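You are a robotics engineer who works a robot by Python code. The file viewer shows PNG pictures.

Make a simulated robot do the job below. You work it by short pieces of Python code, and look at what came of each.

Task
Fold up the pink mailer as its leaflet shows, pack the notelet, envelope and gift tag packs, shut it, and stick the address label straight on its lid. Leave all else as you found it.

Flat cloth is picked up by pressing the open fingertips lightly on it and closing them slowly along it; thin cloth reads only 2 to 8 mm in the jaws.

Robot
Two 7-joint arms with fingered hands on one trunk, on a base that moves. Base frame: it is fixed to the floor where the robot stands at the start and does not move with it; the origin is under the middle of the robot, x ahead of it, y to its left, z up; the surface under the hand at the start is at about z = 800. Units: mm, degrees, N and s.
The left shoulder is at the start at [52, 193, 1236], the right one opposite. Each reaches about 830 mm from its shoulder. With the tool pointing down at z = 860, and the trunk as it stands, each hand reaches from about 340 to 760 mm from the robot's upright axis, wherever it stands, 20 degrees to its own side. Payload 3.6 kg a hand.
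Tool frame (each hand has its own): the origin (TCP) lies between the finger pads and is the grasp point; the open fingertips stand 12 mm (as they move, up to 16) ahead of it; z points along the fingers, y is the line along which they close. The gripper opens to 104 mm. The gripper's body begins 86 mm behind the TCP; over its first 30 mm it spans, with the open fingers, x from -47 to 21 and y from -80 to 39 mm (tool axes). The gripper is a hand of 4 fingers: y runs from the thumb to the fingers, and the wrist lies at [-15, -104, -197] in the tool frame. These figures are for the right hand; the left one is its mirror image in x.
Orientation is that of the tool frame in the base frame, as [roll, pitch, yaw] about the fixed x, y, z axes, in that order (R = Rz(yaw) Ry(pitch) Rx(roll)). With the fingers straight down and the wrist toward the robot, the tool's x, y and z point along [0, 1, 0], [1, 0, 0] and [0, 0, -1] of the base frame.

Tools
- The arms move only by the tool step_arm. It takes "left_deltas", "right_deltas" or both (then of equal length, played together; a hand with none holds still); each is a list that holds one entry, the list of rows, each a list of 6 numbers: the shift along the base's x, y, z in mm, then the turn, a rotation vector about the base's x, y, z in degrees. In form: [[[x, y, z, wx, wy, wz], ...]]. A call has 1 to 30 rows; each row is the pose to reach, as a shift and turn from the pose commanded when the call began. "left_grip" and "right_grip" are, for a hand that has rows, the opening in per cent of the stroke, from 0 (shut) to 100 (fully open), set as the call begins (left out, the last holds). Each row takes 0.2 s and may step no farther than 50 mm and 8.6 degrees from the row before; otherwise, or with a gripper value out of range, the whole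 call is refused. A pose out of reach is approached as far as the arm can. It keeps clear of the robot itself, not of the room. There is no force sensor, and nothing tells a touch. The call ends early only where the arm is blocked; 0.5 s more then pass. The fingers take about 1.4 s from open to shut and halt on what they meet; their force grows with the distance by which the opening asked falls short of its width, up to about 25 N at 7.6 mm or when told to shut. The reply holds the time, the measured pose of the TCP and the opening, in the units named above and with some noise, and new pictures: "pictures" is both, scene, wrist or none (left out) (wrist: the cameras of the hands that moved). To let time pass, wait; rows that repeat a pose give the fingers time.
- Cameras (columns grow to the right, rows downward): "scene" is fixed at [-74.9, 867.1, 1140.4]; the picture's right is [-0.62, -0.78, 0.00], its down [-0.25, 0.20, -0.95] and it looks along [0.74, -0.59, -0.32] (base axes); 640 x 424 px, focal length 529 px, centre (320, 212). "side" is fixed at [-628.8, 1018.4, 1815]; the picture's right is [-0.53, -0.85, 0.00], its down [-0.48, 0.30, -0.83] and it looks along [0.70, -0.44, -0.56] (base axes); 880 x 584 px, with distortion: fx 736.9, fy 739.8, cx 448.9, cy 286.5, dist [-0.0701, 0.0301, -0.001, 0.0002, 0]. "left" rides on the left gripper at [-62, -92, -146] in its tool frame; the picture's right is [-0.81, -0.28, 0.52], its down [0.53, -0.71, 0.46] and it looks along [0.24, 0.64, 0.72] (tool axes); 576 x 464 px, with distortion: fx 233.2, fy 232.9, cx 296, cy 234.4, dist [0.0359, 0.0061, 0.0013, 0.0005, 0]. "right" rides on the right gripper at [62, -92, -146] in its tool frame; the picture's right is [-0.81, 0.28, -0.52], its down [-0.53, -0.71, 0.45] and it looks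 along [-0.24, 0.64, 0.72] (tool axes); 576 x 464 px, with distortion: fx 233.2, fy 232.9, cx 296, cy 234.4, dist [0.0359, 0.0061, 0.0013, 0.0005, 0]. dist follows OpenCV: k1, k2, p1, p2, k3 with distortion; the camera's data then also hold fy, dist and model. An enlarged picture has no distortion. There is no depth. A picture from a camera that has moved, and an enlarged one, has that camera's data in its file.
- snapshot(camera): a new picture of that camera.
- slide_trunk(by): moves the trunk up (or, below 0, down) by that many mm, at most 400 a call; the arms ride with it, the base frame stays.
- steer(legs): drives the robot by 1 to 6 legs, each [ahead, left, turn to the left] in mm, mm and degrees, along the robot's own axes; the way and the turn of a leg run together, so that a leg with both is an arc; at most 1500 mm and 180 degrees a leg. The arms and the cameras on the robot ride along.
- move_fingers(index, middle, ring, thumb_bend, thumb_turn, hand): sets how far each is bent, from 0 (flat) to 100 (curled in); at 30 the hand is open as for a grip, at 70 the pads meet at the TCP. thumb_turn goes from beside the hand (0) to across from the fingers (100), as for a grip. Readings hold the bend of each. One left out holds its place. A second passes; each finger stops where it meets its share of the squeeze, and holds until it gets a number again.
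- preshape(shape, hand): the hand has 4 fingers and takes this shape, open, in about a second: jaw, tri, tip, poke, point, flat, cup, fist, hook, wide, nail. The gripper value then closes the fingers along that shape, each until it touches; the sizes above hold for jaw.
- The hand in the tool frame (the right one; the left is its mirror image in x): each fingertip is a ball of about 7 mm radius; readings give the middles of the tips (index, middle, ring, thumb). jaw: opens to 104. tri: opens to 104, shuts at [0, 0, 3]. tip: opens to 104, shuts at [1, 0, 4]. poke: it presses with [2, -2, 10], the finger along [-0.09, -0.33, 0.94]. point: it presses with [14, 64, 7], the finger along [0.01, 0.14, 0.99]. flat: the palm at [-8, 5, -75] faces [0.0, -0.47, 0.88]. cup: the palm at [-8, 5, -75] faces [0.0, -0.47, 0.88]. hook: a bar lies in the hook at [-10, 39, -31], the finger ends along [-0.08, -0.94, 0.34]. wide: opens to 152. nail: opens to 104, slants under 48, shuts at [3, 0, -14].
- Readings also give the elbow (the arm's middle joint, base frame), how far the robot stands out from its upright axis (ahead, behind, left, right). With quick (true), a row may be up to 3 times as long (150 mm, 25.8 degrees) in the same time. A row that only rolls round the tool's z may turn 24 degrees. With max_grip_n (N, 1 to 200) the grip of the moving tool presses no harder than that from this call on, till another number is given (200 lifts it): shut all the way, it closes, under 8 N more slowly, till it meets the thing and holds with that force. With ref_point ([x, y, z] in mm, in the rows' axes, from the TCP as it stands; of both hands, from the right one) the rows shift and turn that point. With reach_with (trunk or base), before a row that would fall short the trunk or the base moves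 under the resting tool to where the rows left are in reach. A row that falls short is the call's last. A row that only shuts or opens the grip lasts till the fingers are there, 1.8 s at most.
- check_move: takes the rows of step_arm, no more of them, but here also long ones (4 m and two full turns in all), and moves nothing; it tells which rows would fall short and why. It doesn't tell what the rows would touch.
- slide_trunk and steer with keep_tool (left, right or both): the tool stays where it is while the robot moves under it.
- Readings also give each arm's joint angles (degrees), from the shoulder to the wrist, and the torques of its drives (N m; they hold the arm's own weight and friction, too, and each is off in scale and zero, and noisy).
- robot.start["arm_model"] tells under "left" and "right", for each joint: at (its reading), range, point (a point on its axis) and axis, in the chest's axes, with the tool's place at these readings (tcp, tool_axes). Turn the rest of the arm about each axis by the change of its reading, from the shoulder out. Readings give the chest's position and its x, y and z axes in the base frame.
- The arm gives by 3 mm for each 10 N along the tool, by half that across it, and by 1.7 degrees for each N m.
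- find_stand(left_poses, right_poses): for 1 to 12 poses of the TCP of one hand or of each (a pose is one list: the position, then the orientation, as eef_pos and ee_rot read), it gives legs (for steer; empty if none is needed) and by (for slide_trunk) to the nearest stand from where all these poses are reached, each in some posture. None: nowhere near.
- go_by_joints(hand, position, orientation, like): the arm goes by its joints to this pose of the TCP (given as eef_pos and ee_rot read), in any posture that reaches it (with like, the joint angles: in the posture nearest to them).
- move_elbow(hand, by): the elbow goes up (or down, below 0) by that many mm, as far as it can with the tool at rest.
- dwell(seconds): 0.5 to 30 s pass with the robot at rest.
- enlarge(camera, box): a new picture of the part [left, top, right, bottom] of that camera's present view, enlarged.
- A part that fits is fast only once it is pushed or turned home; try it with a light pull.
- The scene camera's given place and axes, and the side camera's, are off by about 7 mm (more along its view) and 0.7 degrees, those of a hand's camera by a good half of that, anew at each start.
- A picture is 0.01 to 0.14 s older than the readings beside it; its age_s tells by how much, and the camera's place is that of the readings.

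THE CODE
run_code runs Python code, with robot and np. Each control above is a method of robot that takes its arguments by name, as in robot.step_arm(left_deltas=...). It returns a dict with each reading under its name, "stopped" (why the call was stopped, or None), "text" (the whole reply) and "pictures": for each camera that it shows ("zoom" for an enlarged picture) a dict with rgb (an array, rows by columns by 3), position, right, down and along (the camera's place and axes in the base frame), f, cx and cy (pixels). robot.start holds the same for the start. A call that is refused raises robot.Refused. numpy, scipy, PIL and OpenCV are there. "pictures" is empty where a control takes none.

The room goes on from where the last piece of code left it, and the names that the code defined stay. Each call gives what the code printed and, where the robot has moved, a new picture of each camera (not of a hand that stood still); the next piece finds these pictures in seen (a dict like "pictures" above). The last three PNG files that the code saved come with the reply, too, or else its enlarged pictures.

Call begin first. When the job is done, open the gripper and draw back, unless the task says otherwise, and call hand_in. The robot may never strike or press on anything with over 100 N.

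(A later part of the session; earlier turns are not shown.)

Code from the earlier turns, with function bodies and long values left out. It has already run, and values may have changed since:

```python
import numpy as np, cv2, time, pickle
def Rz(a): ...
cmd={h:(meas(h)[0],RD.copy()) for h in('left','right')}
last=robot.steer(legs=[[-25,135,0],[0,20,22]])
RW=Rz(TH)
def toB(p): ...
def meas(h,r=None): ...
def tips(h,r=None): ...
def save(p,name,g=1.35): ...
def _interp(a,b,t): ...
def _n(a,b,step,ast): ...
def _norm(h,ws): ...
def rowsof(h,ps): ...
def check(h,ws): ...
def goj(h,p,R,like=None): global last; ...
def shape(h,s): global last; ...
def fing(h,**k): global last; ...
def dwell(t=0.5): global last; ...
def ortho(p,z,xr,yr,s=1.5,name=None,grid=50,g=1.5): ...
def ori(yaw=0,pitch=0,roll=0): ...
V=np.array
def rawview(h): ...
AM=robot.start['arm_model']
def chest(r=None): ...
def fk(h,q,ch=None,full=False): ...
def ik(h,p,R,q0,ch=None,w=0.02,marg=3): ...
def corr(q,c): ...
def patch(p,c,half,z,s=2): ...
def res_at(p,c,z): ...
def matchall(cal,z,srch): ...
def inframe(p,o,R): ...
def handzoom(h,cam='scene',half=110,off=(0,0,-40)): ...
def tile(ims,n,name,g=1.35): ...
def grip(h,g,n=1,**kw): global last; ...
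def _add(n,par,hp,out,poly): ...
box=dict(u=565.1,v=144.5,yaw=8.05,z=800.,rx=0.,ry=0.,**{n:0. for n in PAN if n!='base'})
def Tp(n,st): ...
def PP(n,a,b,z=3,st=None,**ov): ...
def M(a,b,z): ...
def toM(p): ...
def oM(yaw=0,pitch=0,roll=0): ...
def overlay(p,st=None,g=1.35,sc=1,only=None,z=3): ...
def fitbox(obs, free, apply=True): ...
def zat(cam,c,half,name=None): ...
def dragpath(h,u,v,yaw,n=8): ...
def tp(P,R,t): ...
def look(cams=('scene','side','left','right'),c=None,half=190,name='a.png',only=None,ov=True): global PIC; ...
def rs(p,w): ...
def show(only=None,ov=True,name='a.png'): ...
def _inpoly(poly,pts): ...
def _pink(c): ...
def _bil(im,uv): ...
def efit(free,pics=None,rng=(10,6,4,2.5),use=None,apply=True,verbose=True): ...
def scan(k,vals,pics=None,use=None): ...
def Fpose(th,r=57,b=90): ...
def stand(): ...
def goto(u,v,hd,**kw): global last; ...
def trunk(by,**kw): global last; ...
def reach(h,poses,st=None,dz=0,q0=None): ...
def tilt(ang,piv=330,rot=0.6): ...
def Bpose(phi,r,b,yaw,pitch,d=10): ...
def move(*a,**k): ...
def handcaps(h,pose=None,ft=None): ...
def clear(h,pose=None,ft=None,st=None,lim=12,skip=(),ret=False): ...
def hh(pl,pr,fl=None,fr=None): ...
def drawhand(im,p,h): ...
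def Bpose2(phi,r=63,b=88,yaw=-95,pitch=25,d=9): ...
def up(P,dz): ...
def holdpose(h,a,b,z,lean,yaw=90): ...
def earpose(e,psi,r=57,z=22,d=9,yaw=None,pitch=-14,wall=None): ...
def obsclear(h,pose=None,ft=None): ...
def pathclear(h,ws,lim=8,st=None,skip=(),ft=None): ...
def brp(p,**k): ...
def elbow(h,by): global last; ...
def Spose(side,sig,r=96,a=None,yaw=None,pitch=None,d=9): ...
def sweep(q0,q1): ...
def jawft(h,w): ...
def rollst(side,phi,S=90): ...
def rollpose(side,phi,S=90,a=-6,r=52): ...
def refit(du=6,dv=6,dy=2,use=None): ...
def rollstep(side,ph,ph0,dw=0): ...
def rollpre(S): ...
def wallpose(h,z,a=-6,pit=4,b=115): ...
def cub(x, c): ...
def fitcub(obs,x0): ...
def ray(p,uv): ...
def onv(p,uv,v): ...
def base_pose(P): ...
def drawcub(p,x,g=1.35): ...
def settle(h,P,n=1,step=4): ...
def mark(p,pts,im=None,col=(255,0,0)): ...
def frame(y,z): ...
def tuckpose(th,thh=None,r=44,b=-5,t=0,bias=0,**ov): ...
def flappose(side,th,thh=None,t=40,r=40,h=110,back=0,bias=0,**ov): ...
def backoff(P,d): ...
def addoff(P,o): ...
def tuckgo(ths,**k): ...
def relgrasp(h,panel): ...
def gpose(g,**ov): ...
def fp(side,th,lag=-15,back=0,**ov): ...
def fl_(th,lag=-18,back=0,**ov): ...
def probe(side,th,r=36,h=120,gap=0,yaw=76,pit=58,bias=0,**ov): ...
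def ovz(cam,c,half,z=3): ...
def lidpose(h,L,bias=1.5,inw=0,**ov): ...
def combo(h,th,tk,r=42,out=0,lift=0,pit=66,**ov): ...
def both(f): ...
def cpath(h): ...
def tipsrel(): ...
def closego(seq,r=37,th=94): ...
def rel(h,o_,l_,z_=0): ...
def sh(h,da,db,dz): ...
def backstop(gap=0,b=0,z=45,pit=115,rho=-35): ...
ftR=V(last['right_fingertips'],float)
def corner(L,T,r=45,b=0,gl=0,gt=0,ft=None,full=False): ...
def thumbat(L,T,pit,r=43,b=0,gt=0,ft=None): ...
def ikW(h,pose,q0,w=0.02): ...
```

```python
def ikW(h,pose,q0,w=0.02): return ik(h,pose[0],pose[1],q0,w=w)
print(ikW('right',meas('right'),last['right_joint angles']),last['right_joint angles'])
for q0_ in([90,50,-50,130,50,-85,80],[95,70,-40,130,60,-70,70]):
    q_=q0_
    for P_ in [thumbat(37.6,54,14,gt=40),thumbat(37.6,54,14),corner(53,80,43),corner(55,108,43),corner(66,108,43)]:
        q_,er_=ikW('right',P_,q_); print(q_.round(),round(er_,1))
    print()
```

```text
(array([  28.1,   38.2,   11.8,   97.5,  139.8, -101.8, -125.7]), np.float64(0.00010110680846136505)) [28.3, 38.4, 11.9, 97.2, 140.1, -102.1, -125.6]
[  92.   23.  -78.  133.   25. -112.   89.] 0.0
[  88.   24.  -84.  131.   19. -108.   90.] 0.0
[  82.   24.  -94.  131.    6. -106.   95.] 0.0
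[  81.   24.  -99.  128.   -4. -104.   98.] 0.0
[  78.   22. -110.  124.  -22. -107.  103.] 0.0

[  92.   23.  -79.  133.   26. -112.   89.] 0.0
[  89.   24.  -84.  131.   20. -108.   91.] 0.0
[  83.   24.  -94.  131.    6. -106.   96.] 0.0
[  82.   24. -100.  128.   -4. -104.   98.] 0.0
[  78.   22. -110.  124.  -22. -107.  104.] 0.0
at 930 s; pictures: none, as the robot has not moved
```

```python
def simj(h,pose,q0,n=9):
    q1,er_=ikW(h,pose,q0); qa_=V(last[h+'_joint angles'],float); print(h,'target',q1.round(),round(er_,1))
    for t_ in np.linspace(0,1,n):
        P_=fk(h,qa_+(q1-qa_)*t_); print('  ',toM(P_[0]).round(),clear(h,P_,lim=50)[:70],'|',obsclear(h,P_))
    return q1
BS=backstop(pit=-38,rho=-35)
preL=(BS[0]+V([10,130,200]),BS[1])
qL=simj('left',preL,[77,23,-39,86,77,-93,45])
preR=(M(-30,-150,270),Rz(15)@ori(0,25,0))
qR=simj('right',preR,[60,40,-50,120,30,-95,60])
```

```text
left target [  83.   33.  -32.   76.   86. -104.   32.] 0.0
   [-98. 210. 275.]  | disp-i3:567 label-i3:572
   [  2. 215. 363.]  | disp-t3:583 label-t3:594
   [ 96. 257. 417.]  | disp-t3:579 label-t3:593
   [177. 301. 419.]  | disp-t3:602 label-t3:618
   [233. 313. 378.]  | disp-t3:616 label-t3:632
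   [251. 282. 320.]  | disp-t3:601 label-t3:617
   [220. 222. 275.]  | disp-i3:564 label-t3:581
   [145. 166. 261.]  | disp-i3:476 label-i3:495
   [ 47. 145. 285.]  | disp-i3:440 label-i3:458
right target [ 50.  54. -24. 141.  39. -75.  41.] 28.8
   [ -99. -214.  275.]  | disp-wrist:214 label-cam:189
   [ -97. -194.  242.]  | disp-t2:219 label-t2:205
   [ -92. -186.  217.]  | disp-t2:211 label-t2:196
   [ -85. -185.  201.] Tuck-m3:49 Tuck-m2:50 | disp-t3:205 label-t3:191
   [ -73. -185.  195.] Tuck-m2:41 Tuck-m3:42 Tuck-i3:44 Tuck-i2:49 Tuck-r2:49 Tuck-r3:50 | disp-t3:202 label-t3:188
   [ -57. -183.  198.] Lid-m2:42 Lid-m3:42 Tuck-i3:44 Tuck-m2:44 Tuck-m3:44 WR-m2:45 WR-m3:45 | disp-r3:196 label-t3:190
   [ -40. -178.  211.] Lid-i3:42 WR-i3:44 Tuck-i3:45 Lid-i2:49 | disp-r3:193 label-r3:196
   [ -22. -168.  234.]  | disp-r3:208 label-r3:211
   [  -9. -152.  268.]  | disp-r3:239 label-r3:243
at 930 s; pictures: none, as the robot has not moved
```

```python
preR=(M(60,-190,280),ori(0,12,0))
qR=simj('right',preR,[60,40,-50,120,30,-95,60])
q_=qR
for P_ in [(M(40,-100,280),ori(0,14,0)),(M(0,-20,265),ori(0,14,0)),thumbat(37.6,54,14,gt=30)]:
    q_,er_=ikW('right',P_,q_); print(q_.round(),round(er_,1),clear('right',P_,lim=50)[:60])
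```

```text
right target [ 72.  48. -39. 125.  37. -91.  50.] 0.0
   [ -99. -214.  275.]  | disp-wrist:214 label-cam:189
   [ -93. -192.  242.]  | disp-t2:217 label-t2:203
   [ -85. -184.  217.]  | disp-t2:205 label-t2:192
   [ -72. -184.  203.] Tuck-m3:47 Tuck-m2:47 Tuck-r3:48 Tuck-i3:49 | disp-t3:197 label-t3:185
   [ -54. -188.  198.] Lid-m2:41 Tuck-m2:41 Lid-m3:42 Tuck-m3:42 WR-m2:45 WR-m3:45 Lid-r2:46  | disp-t3:192 label-t3:180
   [ -31. -191.  203.] Lid-i3:48 WR-i3:48 Lid-i2:50 | disp-r3:177 label-t3:180
   [  -3. -193.  218.]  | disp-r3:170 label-r3:176
   [  29. -193.  242.]  | disp-r3:185 label-r3:192
   [  60. -190.  280.]  | disp-r3:221 label-t3:225
[  76.   34.  -48.  128.   26. -103.   58.] 0.0 
[  81.   23.  -62.  129.   20. -112.   70.] 0.0 
[  88.   23.  -77.  132.   22. -112.   86.] 0.0 Tuck-t3:29 Tuck-t2:44 Lid-m3:45 Lid-i3:45 Tuck-m3:45 Tuck-i3
at 930 s; pictures: none, as the robot has not moved
```

```python
goj('left',preL[0],preL[1],like=list(map(float,qL)))
goj('right',preR[0]+V([0,-15,0]),preR[1],like=list(map(float,qR)))
look(c=M(0,0,80),half=190,ov=False); efit(['u','v','yaw','Lid','Tuck']); show()
```

```text
left goj None [ 582.   308.8 1085.6] [-0.7 -0.4  0.5] [ 0.   0.1 -0.1] [  83   33  -32   76   87 -104   33]
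right goj None [ 594.2  -40.3 1078.1] [-0.1  0.2 -1.9] [-0.2  0.1 -0.3] [ 70  50 -36 125  38 -89  49]
{'u': 535.8, 'v': 163.6, 'yaw': -0.5, 'Lid': 37.2, 'Tuck': 57.2} {'F': '42/42', 'Tuck': '82/92', 'FL': '4/7', 'BL': '4/4', 'SL': '33/37', 'TL': '1/4', 'WL': '17/23', 'SR': '17/18', 'IR': '1/1', 'WR': '20/24', 'Lid': '1/2', 'TR': '1/2'}
at 938 s; pictures: scene, right, left, side, a.png
```

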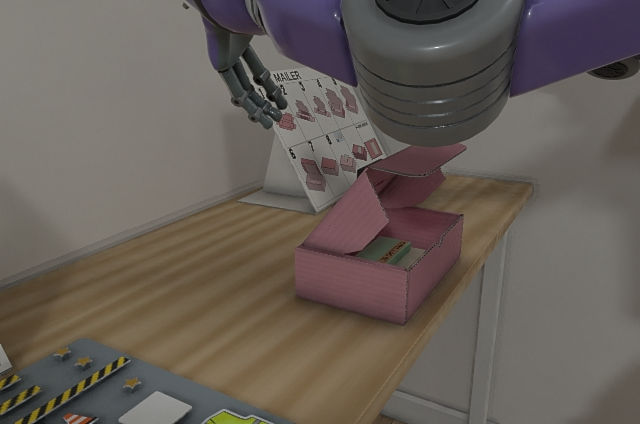

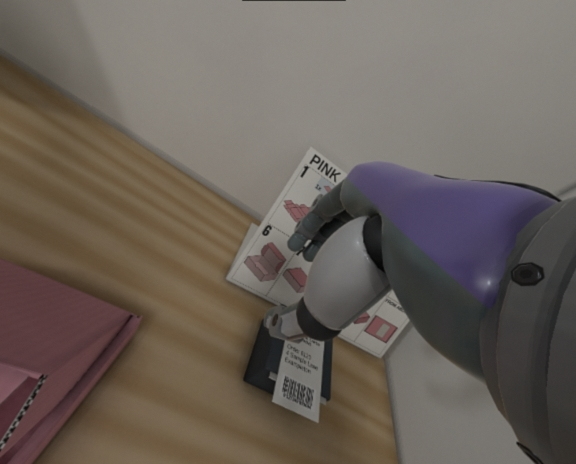

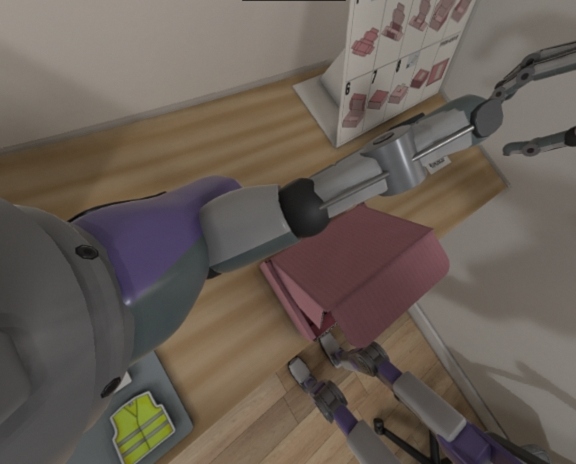

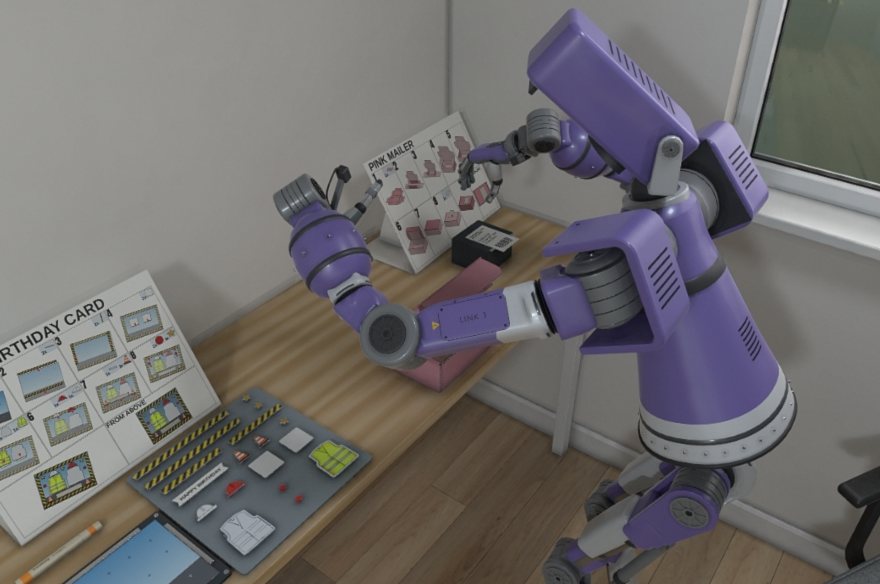

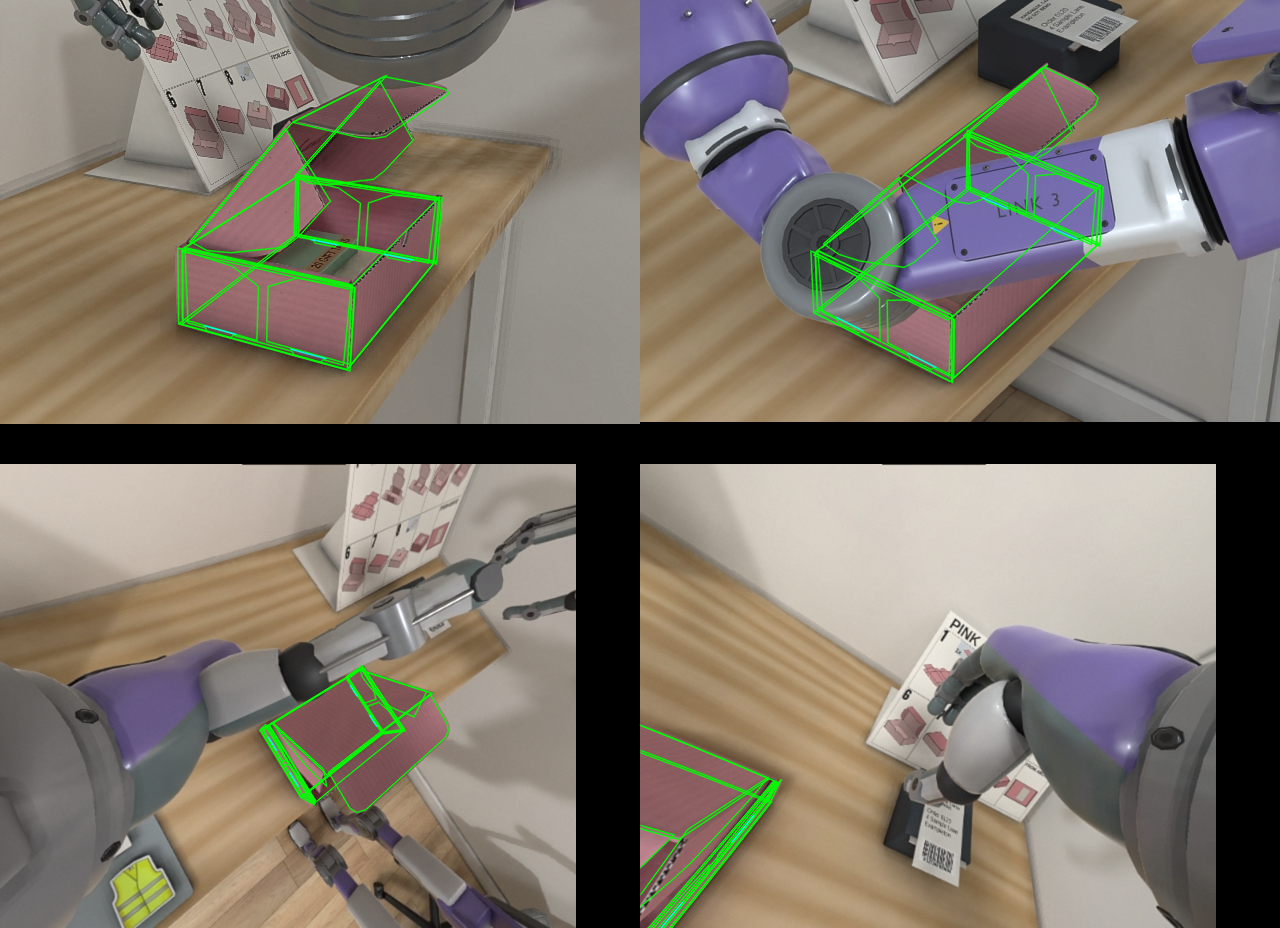

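```python
ftL=V(last['left_fingertips'],float)
B25=backstop(gap=25,pit=-38,rho=-35); B1=backstop(gap=1.5,pit=-38,rho=-35)
ws=[(B25[0]+V([0,20,120]),B25[1]),B25,backstop(gap=8,pit=-38,rho=-35)]
print(pathclear('left',ws,12)); print(check('left',ws))
move(left=ws,step=25,hold=2)
elbow('left',90)
print(toM(tips('left')).round(1))
look(c=M(0,0,80),half=190,ov=False)
```

```text
('B-m3:9 B-r3:11 B-i3:11', {'disp': 269, 'label': 290})
every row is in reach
left fingertips at the last pose, as now bent (base frame): [[526.0, 377.0, 857.0], [519.0, 389.0, 846.0], [517.0, 405.0, 838.0], [506.0, 359.0, 1020.0]]
left at [579.5 176.6 884.2] err [-1.7 -1.1 -0.9] [ 0.2 -0.   0.1] w 150.7 J [ 69  19 -44  68  73 -80  27]
left elbow [ 389.6  473.6 1131.7] [ 90  28 -88  67 108 -57  27] None
[[ 93.  -13.9  55.3]
 [ 91.1  -0.9  43.9]
 [ 93.1  14.9  36.5]
 [ 67.4 -23.2 218.9]]
at 942 s; pictures: scene, left, side, a.png
```

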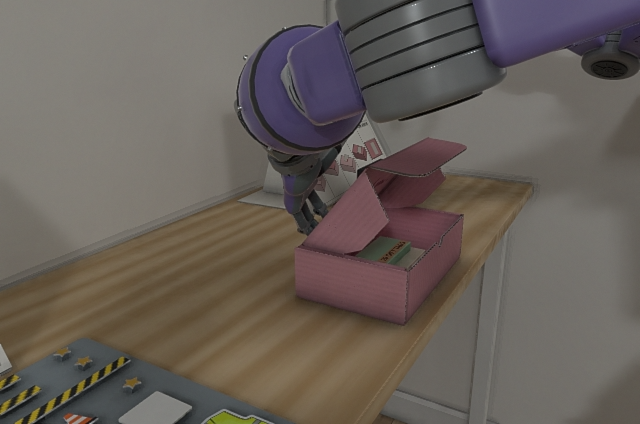

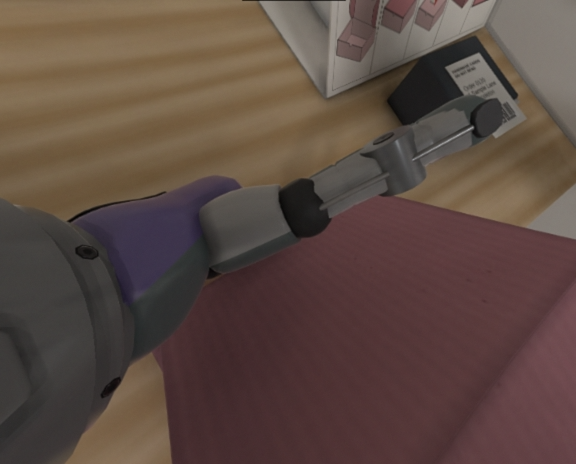

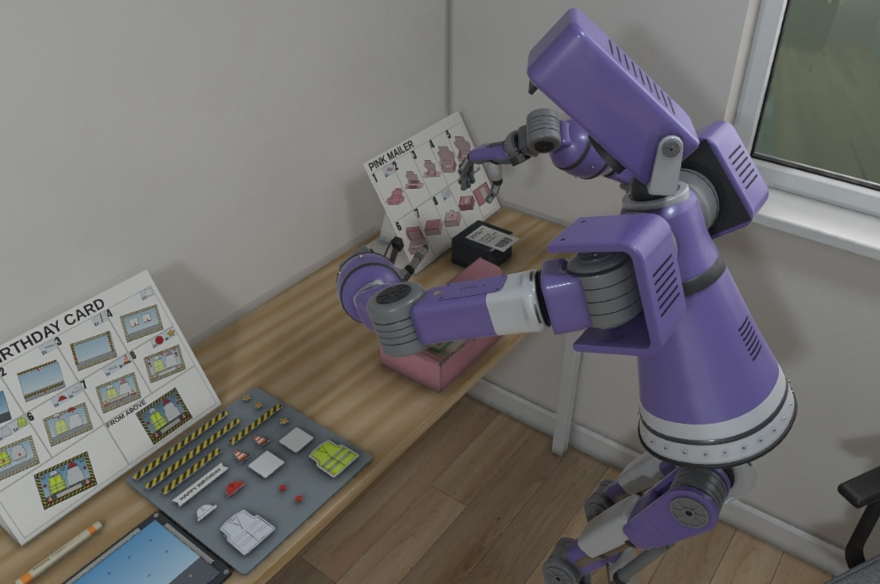

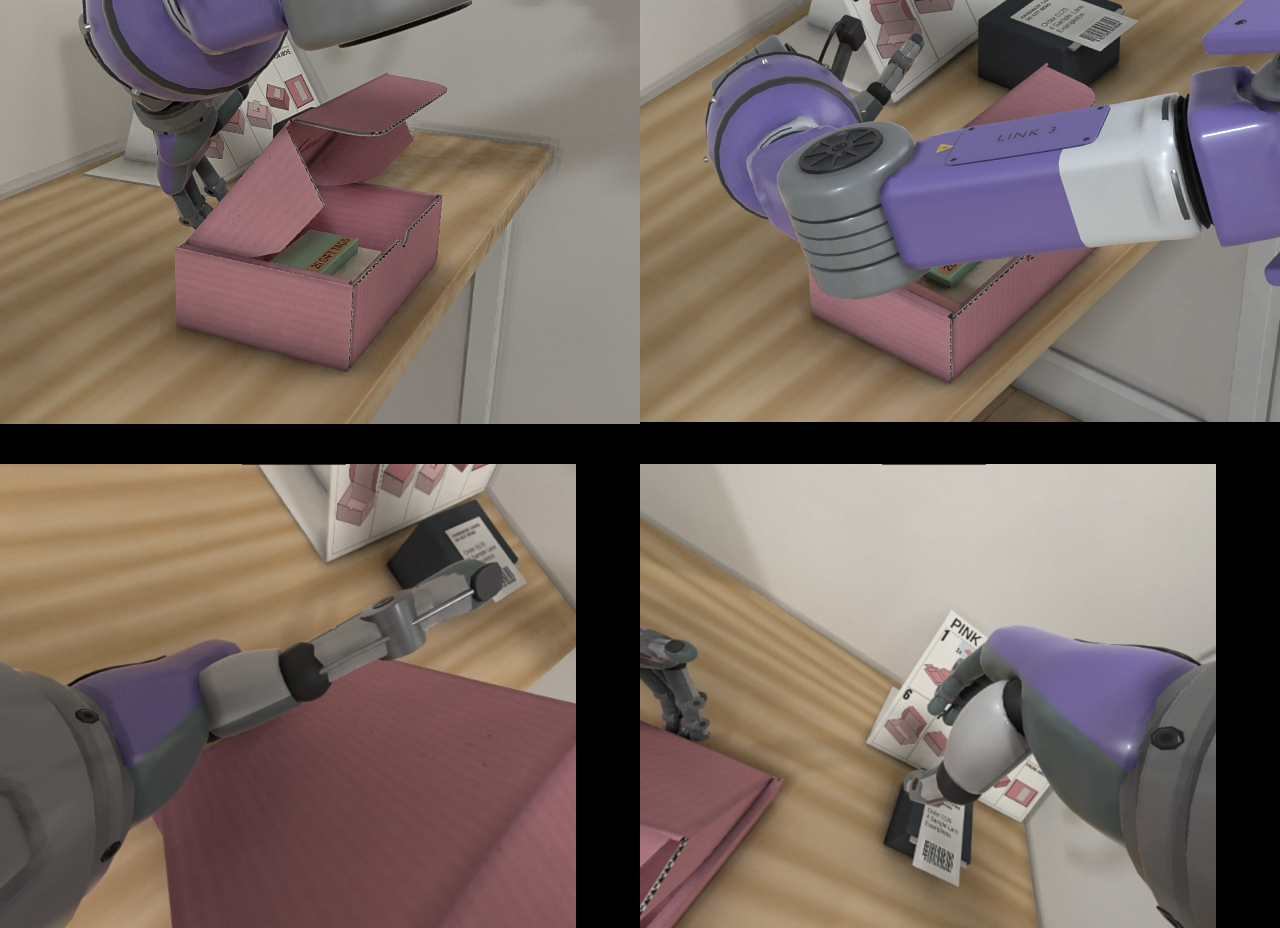

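```python
move(left=[sh('left',-5.5,0,0)],step=5,hold=1); print(toM(tips('left')).round(1))
ftR=V(last['right_fingertips'],float)
ws=[(M(25,-150,265),ori(0,14,0)),(M(-15,-80,250),ori(0,14,0)),thumbat(37.2,57,14,gt=22)]
print(check('right',ws)); print(pathclear('right',ws,20))
prev=cmd['right']
for P_ in ws:
    for t_ in(.5,1): print(hh(meas('left'),(prev[0]+(P_[0]-prev[0])*t_,P_[1])))
    prev=P_
```

```text
left at [575.1 177.8 884.3] err [-0.6  0.  -0.8] [ 0.1 -0.1  0.3] w 150.7 J [ 91  29 -90  69 108 -55  28]
[[ 88.9 -12.7  55.6]
 [ 87.    0.3  44.2]
 [ 88.9  16.2  36.8]
 [ 62.6 -22.4 219.1]]
every row is in reach
right fingertips at the last pose, as now bent (base frame): [[431.0, 360.0, 1029.0], [436.0, 344.0, 1029.0], [442.0, 329.0, 1033.0], [375.0, 331.0, 1015.0]]
('', {'disp': 217, 'label': 221})
('t3', 'i3', 145)
('t3', 'i3', 117)
('t3', 'i3', 85)
('t3', 'i3', 62)
('t3', 'i3', 45)
('t3', 'm2', 46)
at 943 s; pictures: scene, left, side
```

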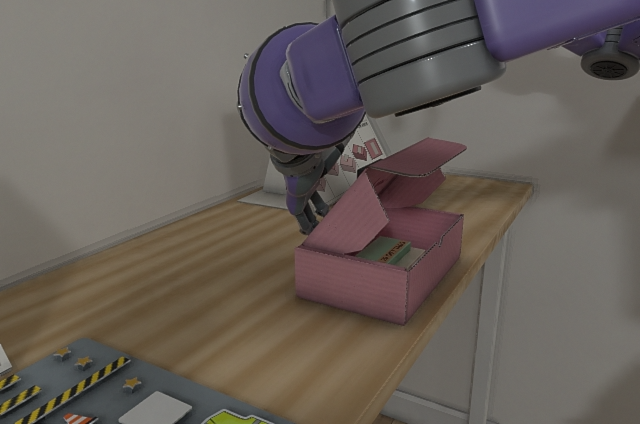

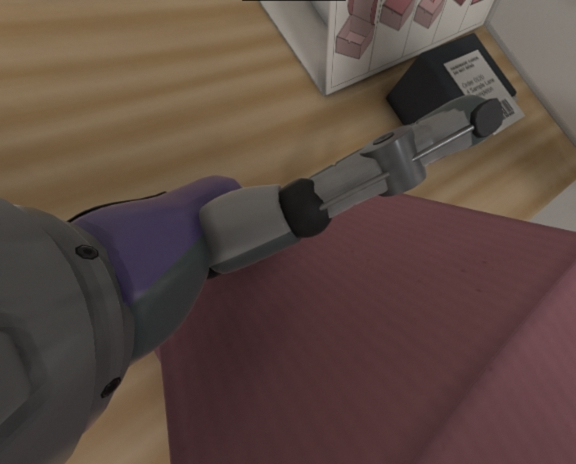

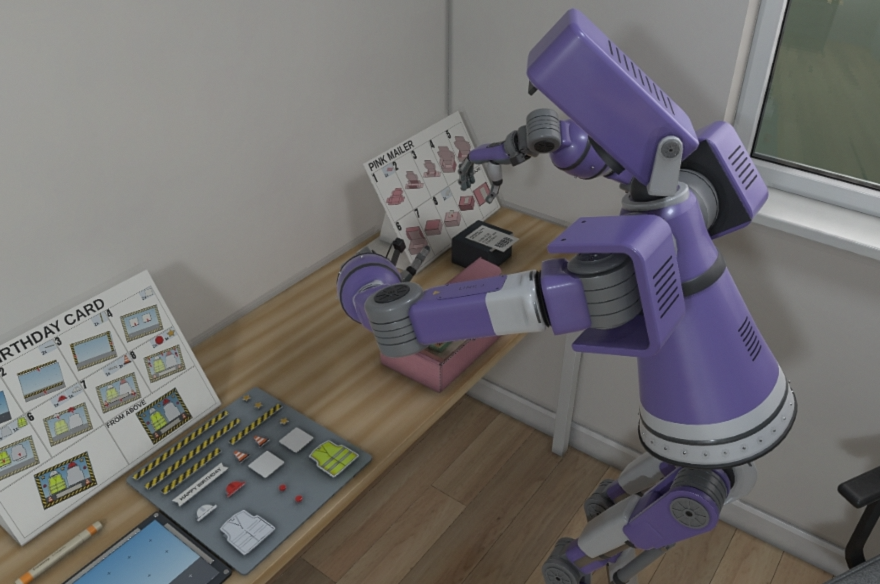

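```python
move(right=ws,step=25,hold=1)
move(right=[thumbat(37.2,57,14,gt=3),thumbat(40,62,14),thumbat(45,68,15),thumbat(50,72,17)],step=6,hold=2)
box.update(Lid=50,Tuck=72)
def rel2():
    Rl,tl=Tp('Lid',box); Rt,tt=Tp('Tuck',box); T_=tips('right')
    print('thumb/tuck',((T_[3]-tt)@Rt-[296,0,0]).round(1),'fingers/lid',[((T_[i]-tl)@Rl-[296,0,0]).round(1).tolist() for i in range(3)],'tuck tip',toM(PP('Tuck',363,0,0)).round(1),'ltips a',toM(tips('left'))[:3,0].round(1))
look(c=M(-20,0,90),half=170,ov=False); efit(['u','v','yaw','Lid','Tuck']); rel2(); show()
```

```text
right at [ 503.4  166.7 1024.2] err [ 0.3  3.  -1.2] [-0.2  0.2 -0.2] w 48.4 J [  72   18  -65  132    8 -115   70]
right at [482.3 162.7 960.1] err [-1.4 -0.9 -0.7] [ 0.2 -0.   0. ] w 48.3 J [  65   23  -76  133   -5 -108   76]
{'u': 536.0, 'v': 164.0, 'yaw': -0.6, 'Lid': 51.2, 'Tuck': 70.1} {'base': '2/2', 'F': '66/71', 'Tuck': '71/79', 'FL': '3/11', 'BL': '2/2', 'SL': '36/40', 'TL': '3/5', 'WL': '4/11', 'SR': '9/9', 'WR': '2/7', 'IL': '1/1', 'IR': '1/1'}
thumb/tuck [43.3 -2.9 -7.3] fingers/lid [[-15.7, 3.6, -13.5], [-14.4, -12.9, -12.8], [-11.7, -28.8, -15.5]] tuck tip [-100.5    0.2  128.4] ltips a [88.5 86.6 88.5]
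at 949 s; pictures: scene, right, side, a.png
```

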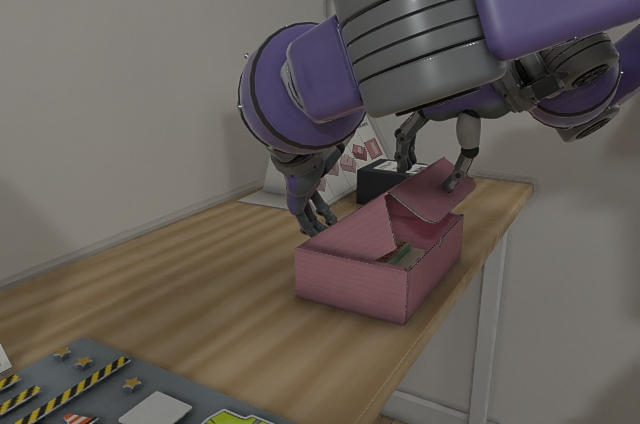

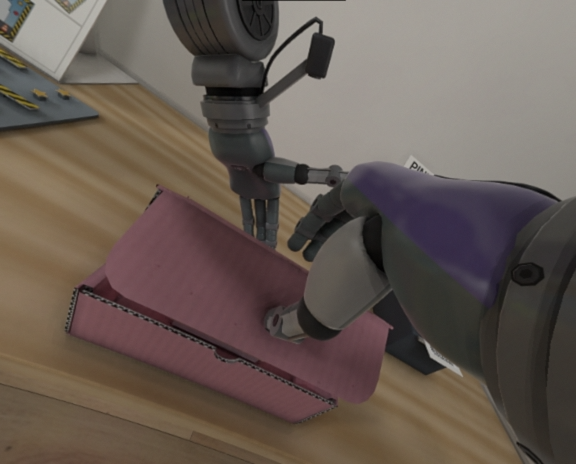

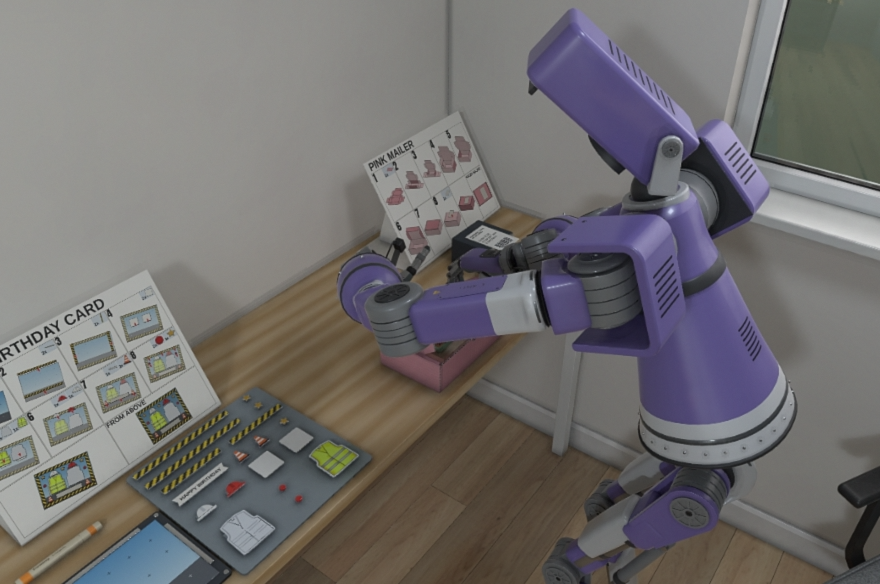

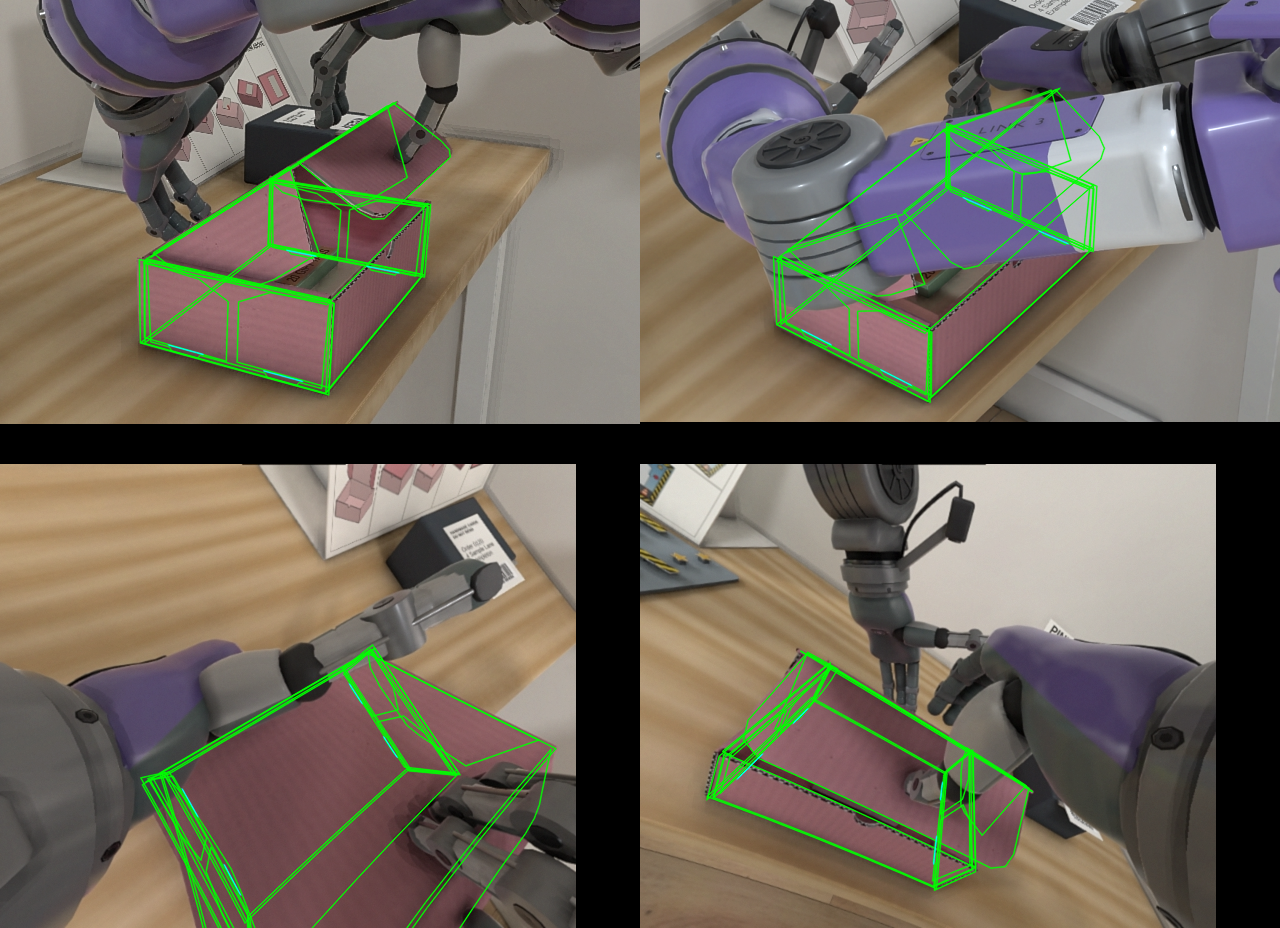

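```python
ws=[corner(52,78,43,gl=2),corner(53,86,43,gl=1),corner(53.5,93,43),corner(54,100,43)]
print(check('right',ws))
move(right=ws,step=4,ast=3,hold=2)
box.update(Lid=54,Tuck=97)
look(c=M(-20,0,90),half=170,ov=False); scan('Tuck',np.arange(80,108,1.),use=['Tuck']); efit(['u','v','yaw','Lid','Tuck']); rel2(); show(ov=False,name='b.png'); show()
```

```text
every row is in reach
right fingertips at the last pose, as now bent (base frame): [[419.0, 355.0, 945.0], [424.0, 339.0, 945.0], [430.0, 324.0, 949.0], [365.0, 326.0, 921.0]]
right at [490.  165.4 936.5] err [-1.2  1.4  0.2] [-0.1  0.5  0. ] w 48.9 J [  62   24  -81  129  -14 -103   78]
Tuck [(37, 74.6), (34, 74.4), (34, 74.3), (34, 74.1)]
{'u': 539.6, 'v': 165.1, 'yaw': -1.3, 'Lid': 56.8, 'Tuck': 88.0} {'F': '73/73', 'Tuck': '85/89', 'BL': '2/2', 'SL': '38/42', 'TL': '2/4', 'WL': '6/8', 'SR': '9/9', 'WR': '0/2', 'FL': '0/6', 'IL': '1/1', 'Lid': '1/1', 'base': '1/1'}
thumb/tuck [39.  -2.  -5.5] fingers/lid [[-31.7, 5.1, -10.6], [-30.5, -11.4, -10.1], [-27.9, -27.3, -13.0]] tuck tip [-90.3   0.2  96.5] ltips a [85.7 84.4 85.4]
at 952 s; pictures: scene, right, side, b.png, a.png
```

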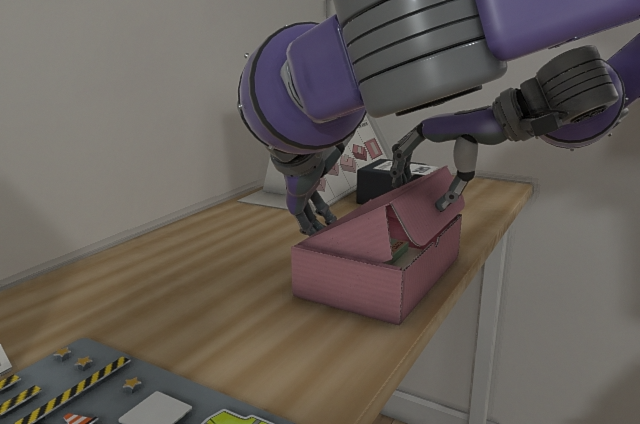

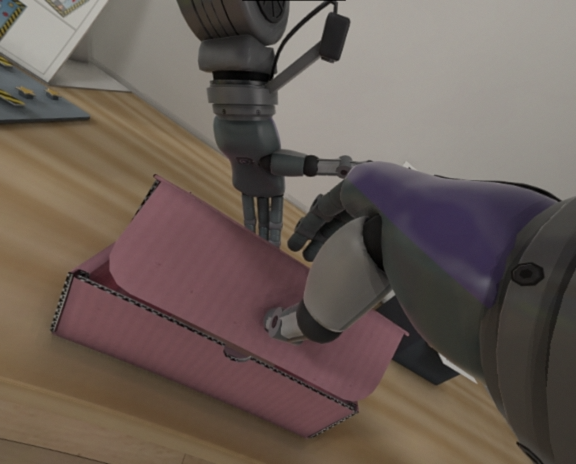

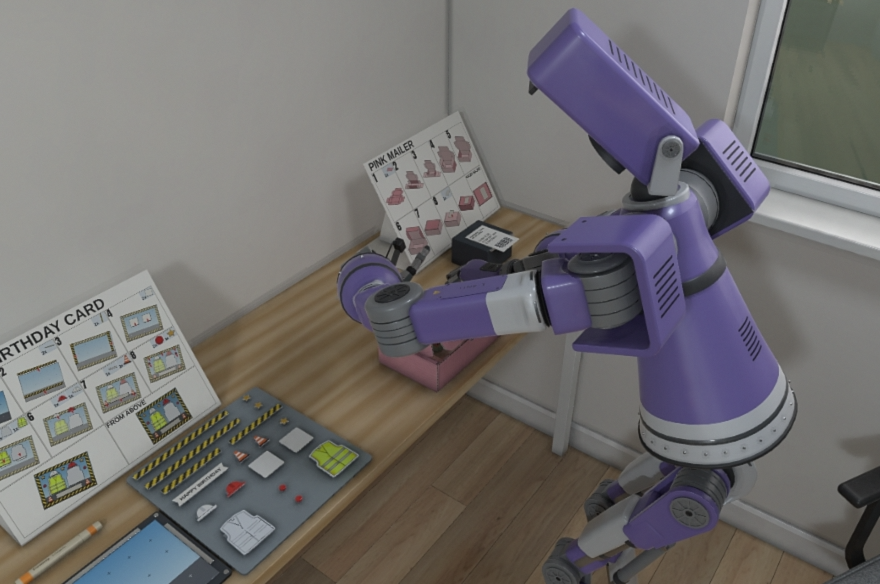

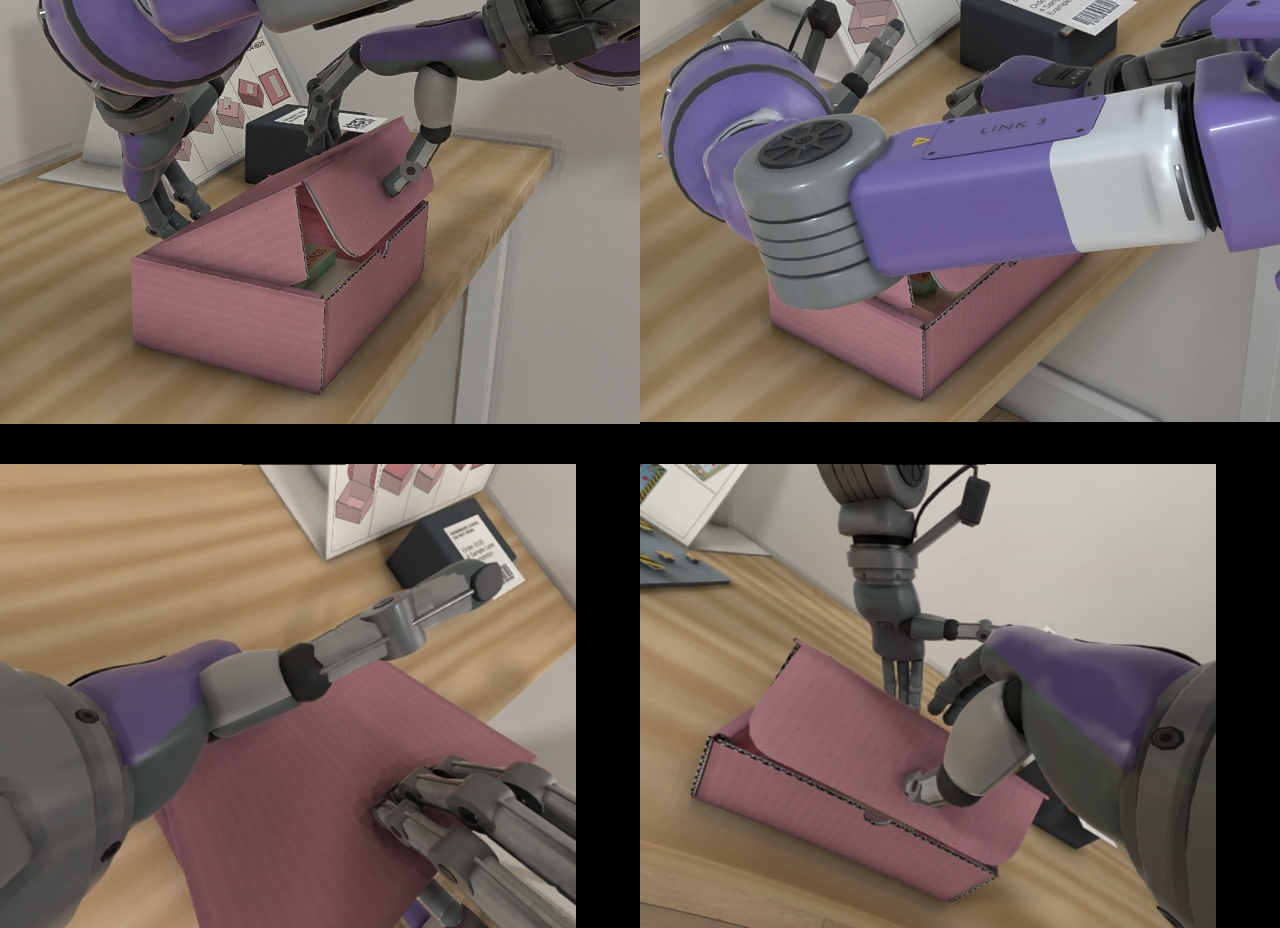

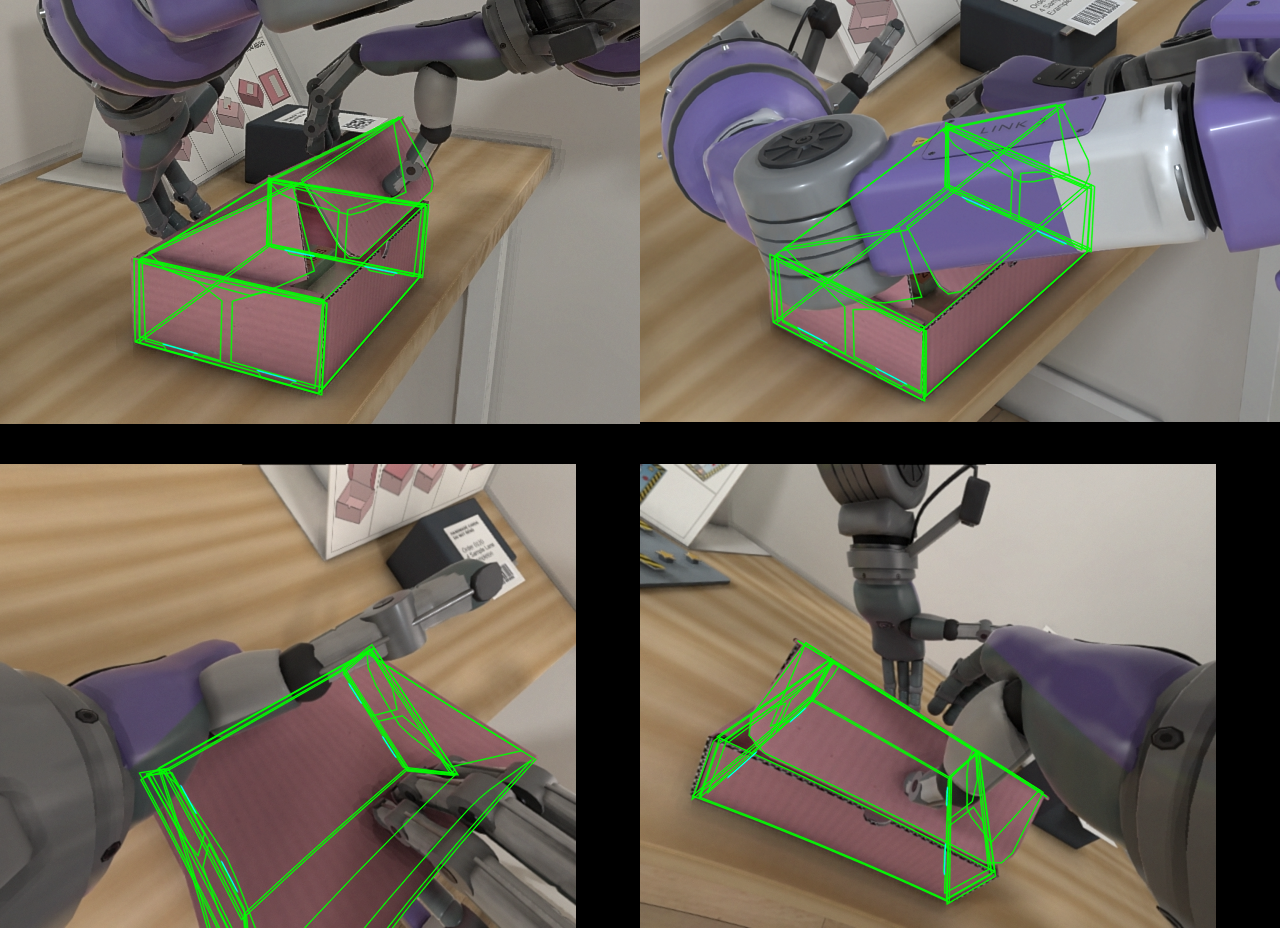

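```python
ftR=V(last['right_fingertips'],float)
ws=[corner(56.5,95,40,gt=-1.5,gl=1),corner(56,102,40.5,gt=-1.5),corner(56,106,41,gt=-1.5)]
print([toM(P_[0]+P_[1]@ftR[3]).round(1) for P_ in ws],toM(tips('right')[3]).round(1))
move(right=ws,step=3,ast=2,hold=2)
box.update(Lid=56,Tuck=103)
look(c=M(-20,0,90),half=170,ov=False); efit(['u','v','yaw','Lid','Tuck']); efit(['u','v','yaw','Lid','Tuck']); rel2(); show(ov=False,name='b.png'); show()
```

```text
[array([-75.7,   0.2, 119.5]), array([-71.4,   0.2, 117.6]), array([-69. ,   0.2, 115.7])] [-79.2  -1.8 122.8]
right at [498.  166.4 927.5] err [-2.7 -0.5 -1.1] [0.  0.5 0.1] w 48.4 J [  62   24  -79  126  -12 -101   78]
{'u': 540.0, 'v': 166.5, 'yaw': -2.6, 'Lid': 57.6, 'Tuck': 103.4} {'F': '72/73', 'Tuck': '78/86', 'FL': '2/9', 'BL': '2/2', 'SL': '38/41', 'TL': '1/4', 'WL': '6/7', 'SR': '11/11', 'IR': '2/2', 'WR': '0/1', 'Lid': '1/1', 'base': '2/2', 'TR': '1/1'}
{'u': 540.0, 'v': 166.6, 'yaw': -2.6, 'Lid': 57.5, 'Tuck': 103.3} {'F': '73/73', 'Tuck': '78/86', 'FL': '2/10', 'BL': '2/2', 'SL': '38/41', 'TL': '1/4', 'WL': '5/8', 'SR': '9/9', 'IR': '2/2', 'WR': '0/1', 'Lid': '1/1', 'base': '2/2', 'TR': '1/1'}
thumb/tuck [39.4 -2.  -5.3] fingers/lid [[-43.8, 4.1, -7.5], [-42.8, -12.4, -7.2], [-40.5, -28.3, -10.2]] tuck tip [-74.7   0.2  86.3] ltips a [83.4 85.2 85.8]
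at 954 s; pictures: scene, right, side, b.png, a.png
```

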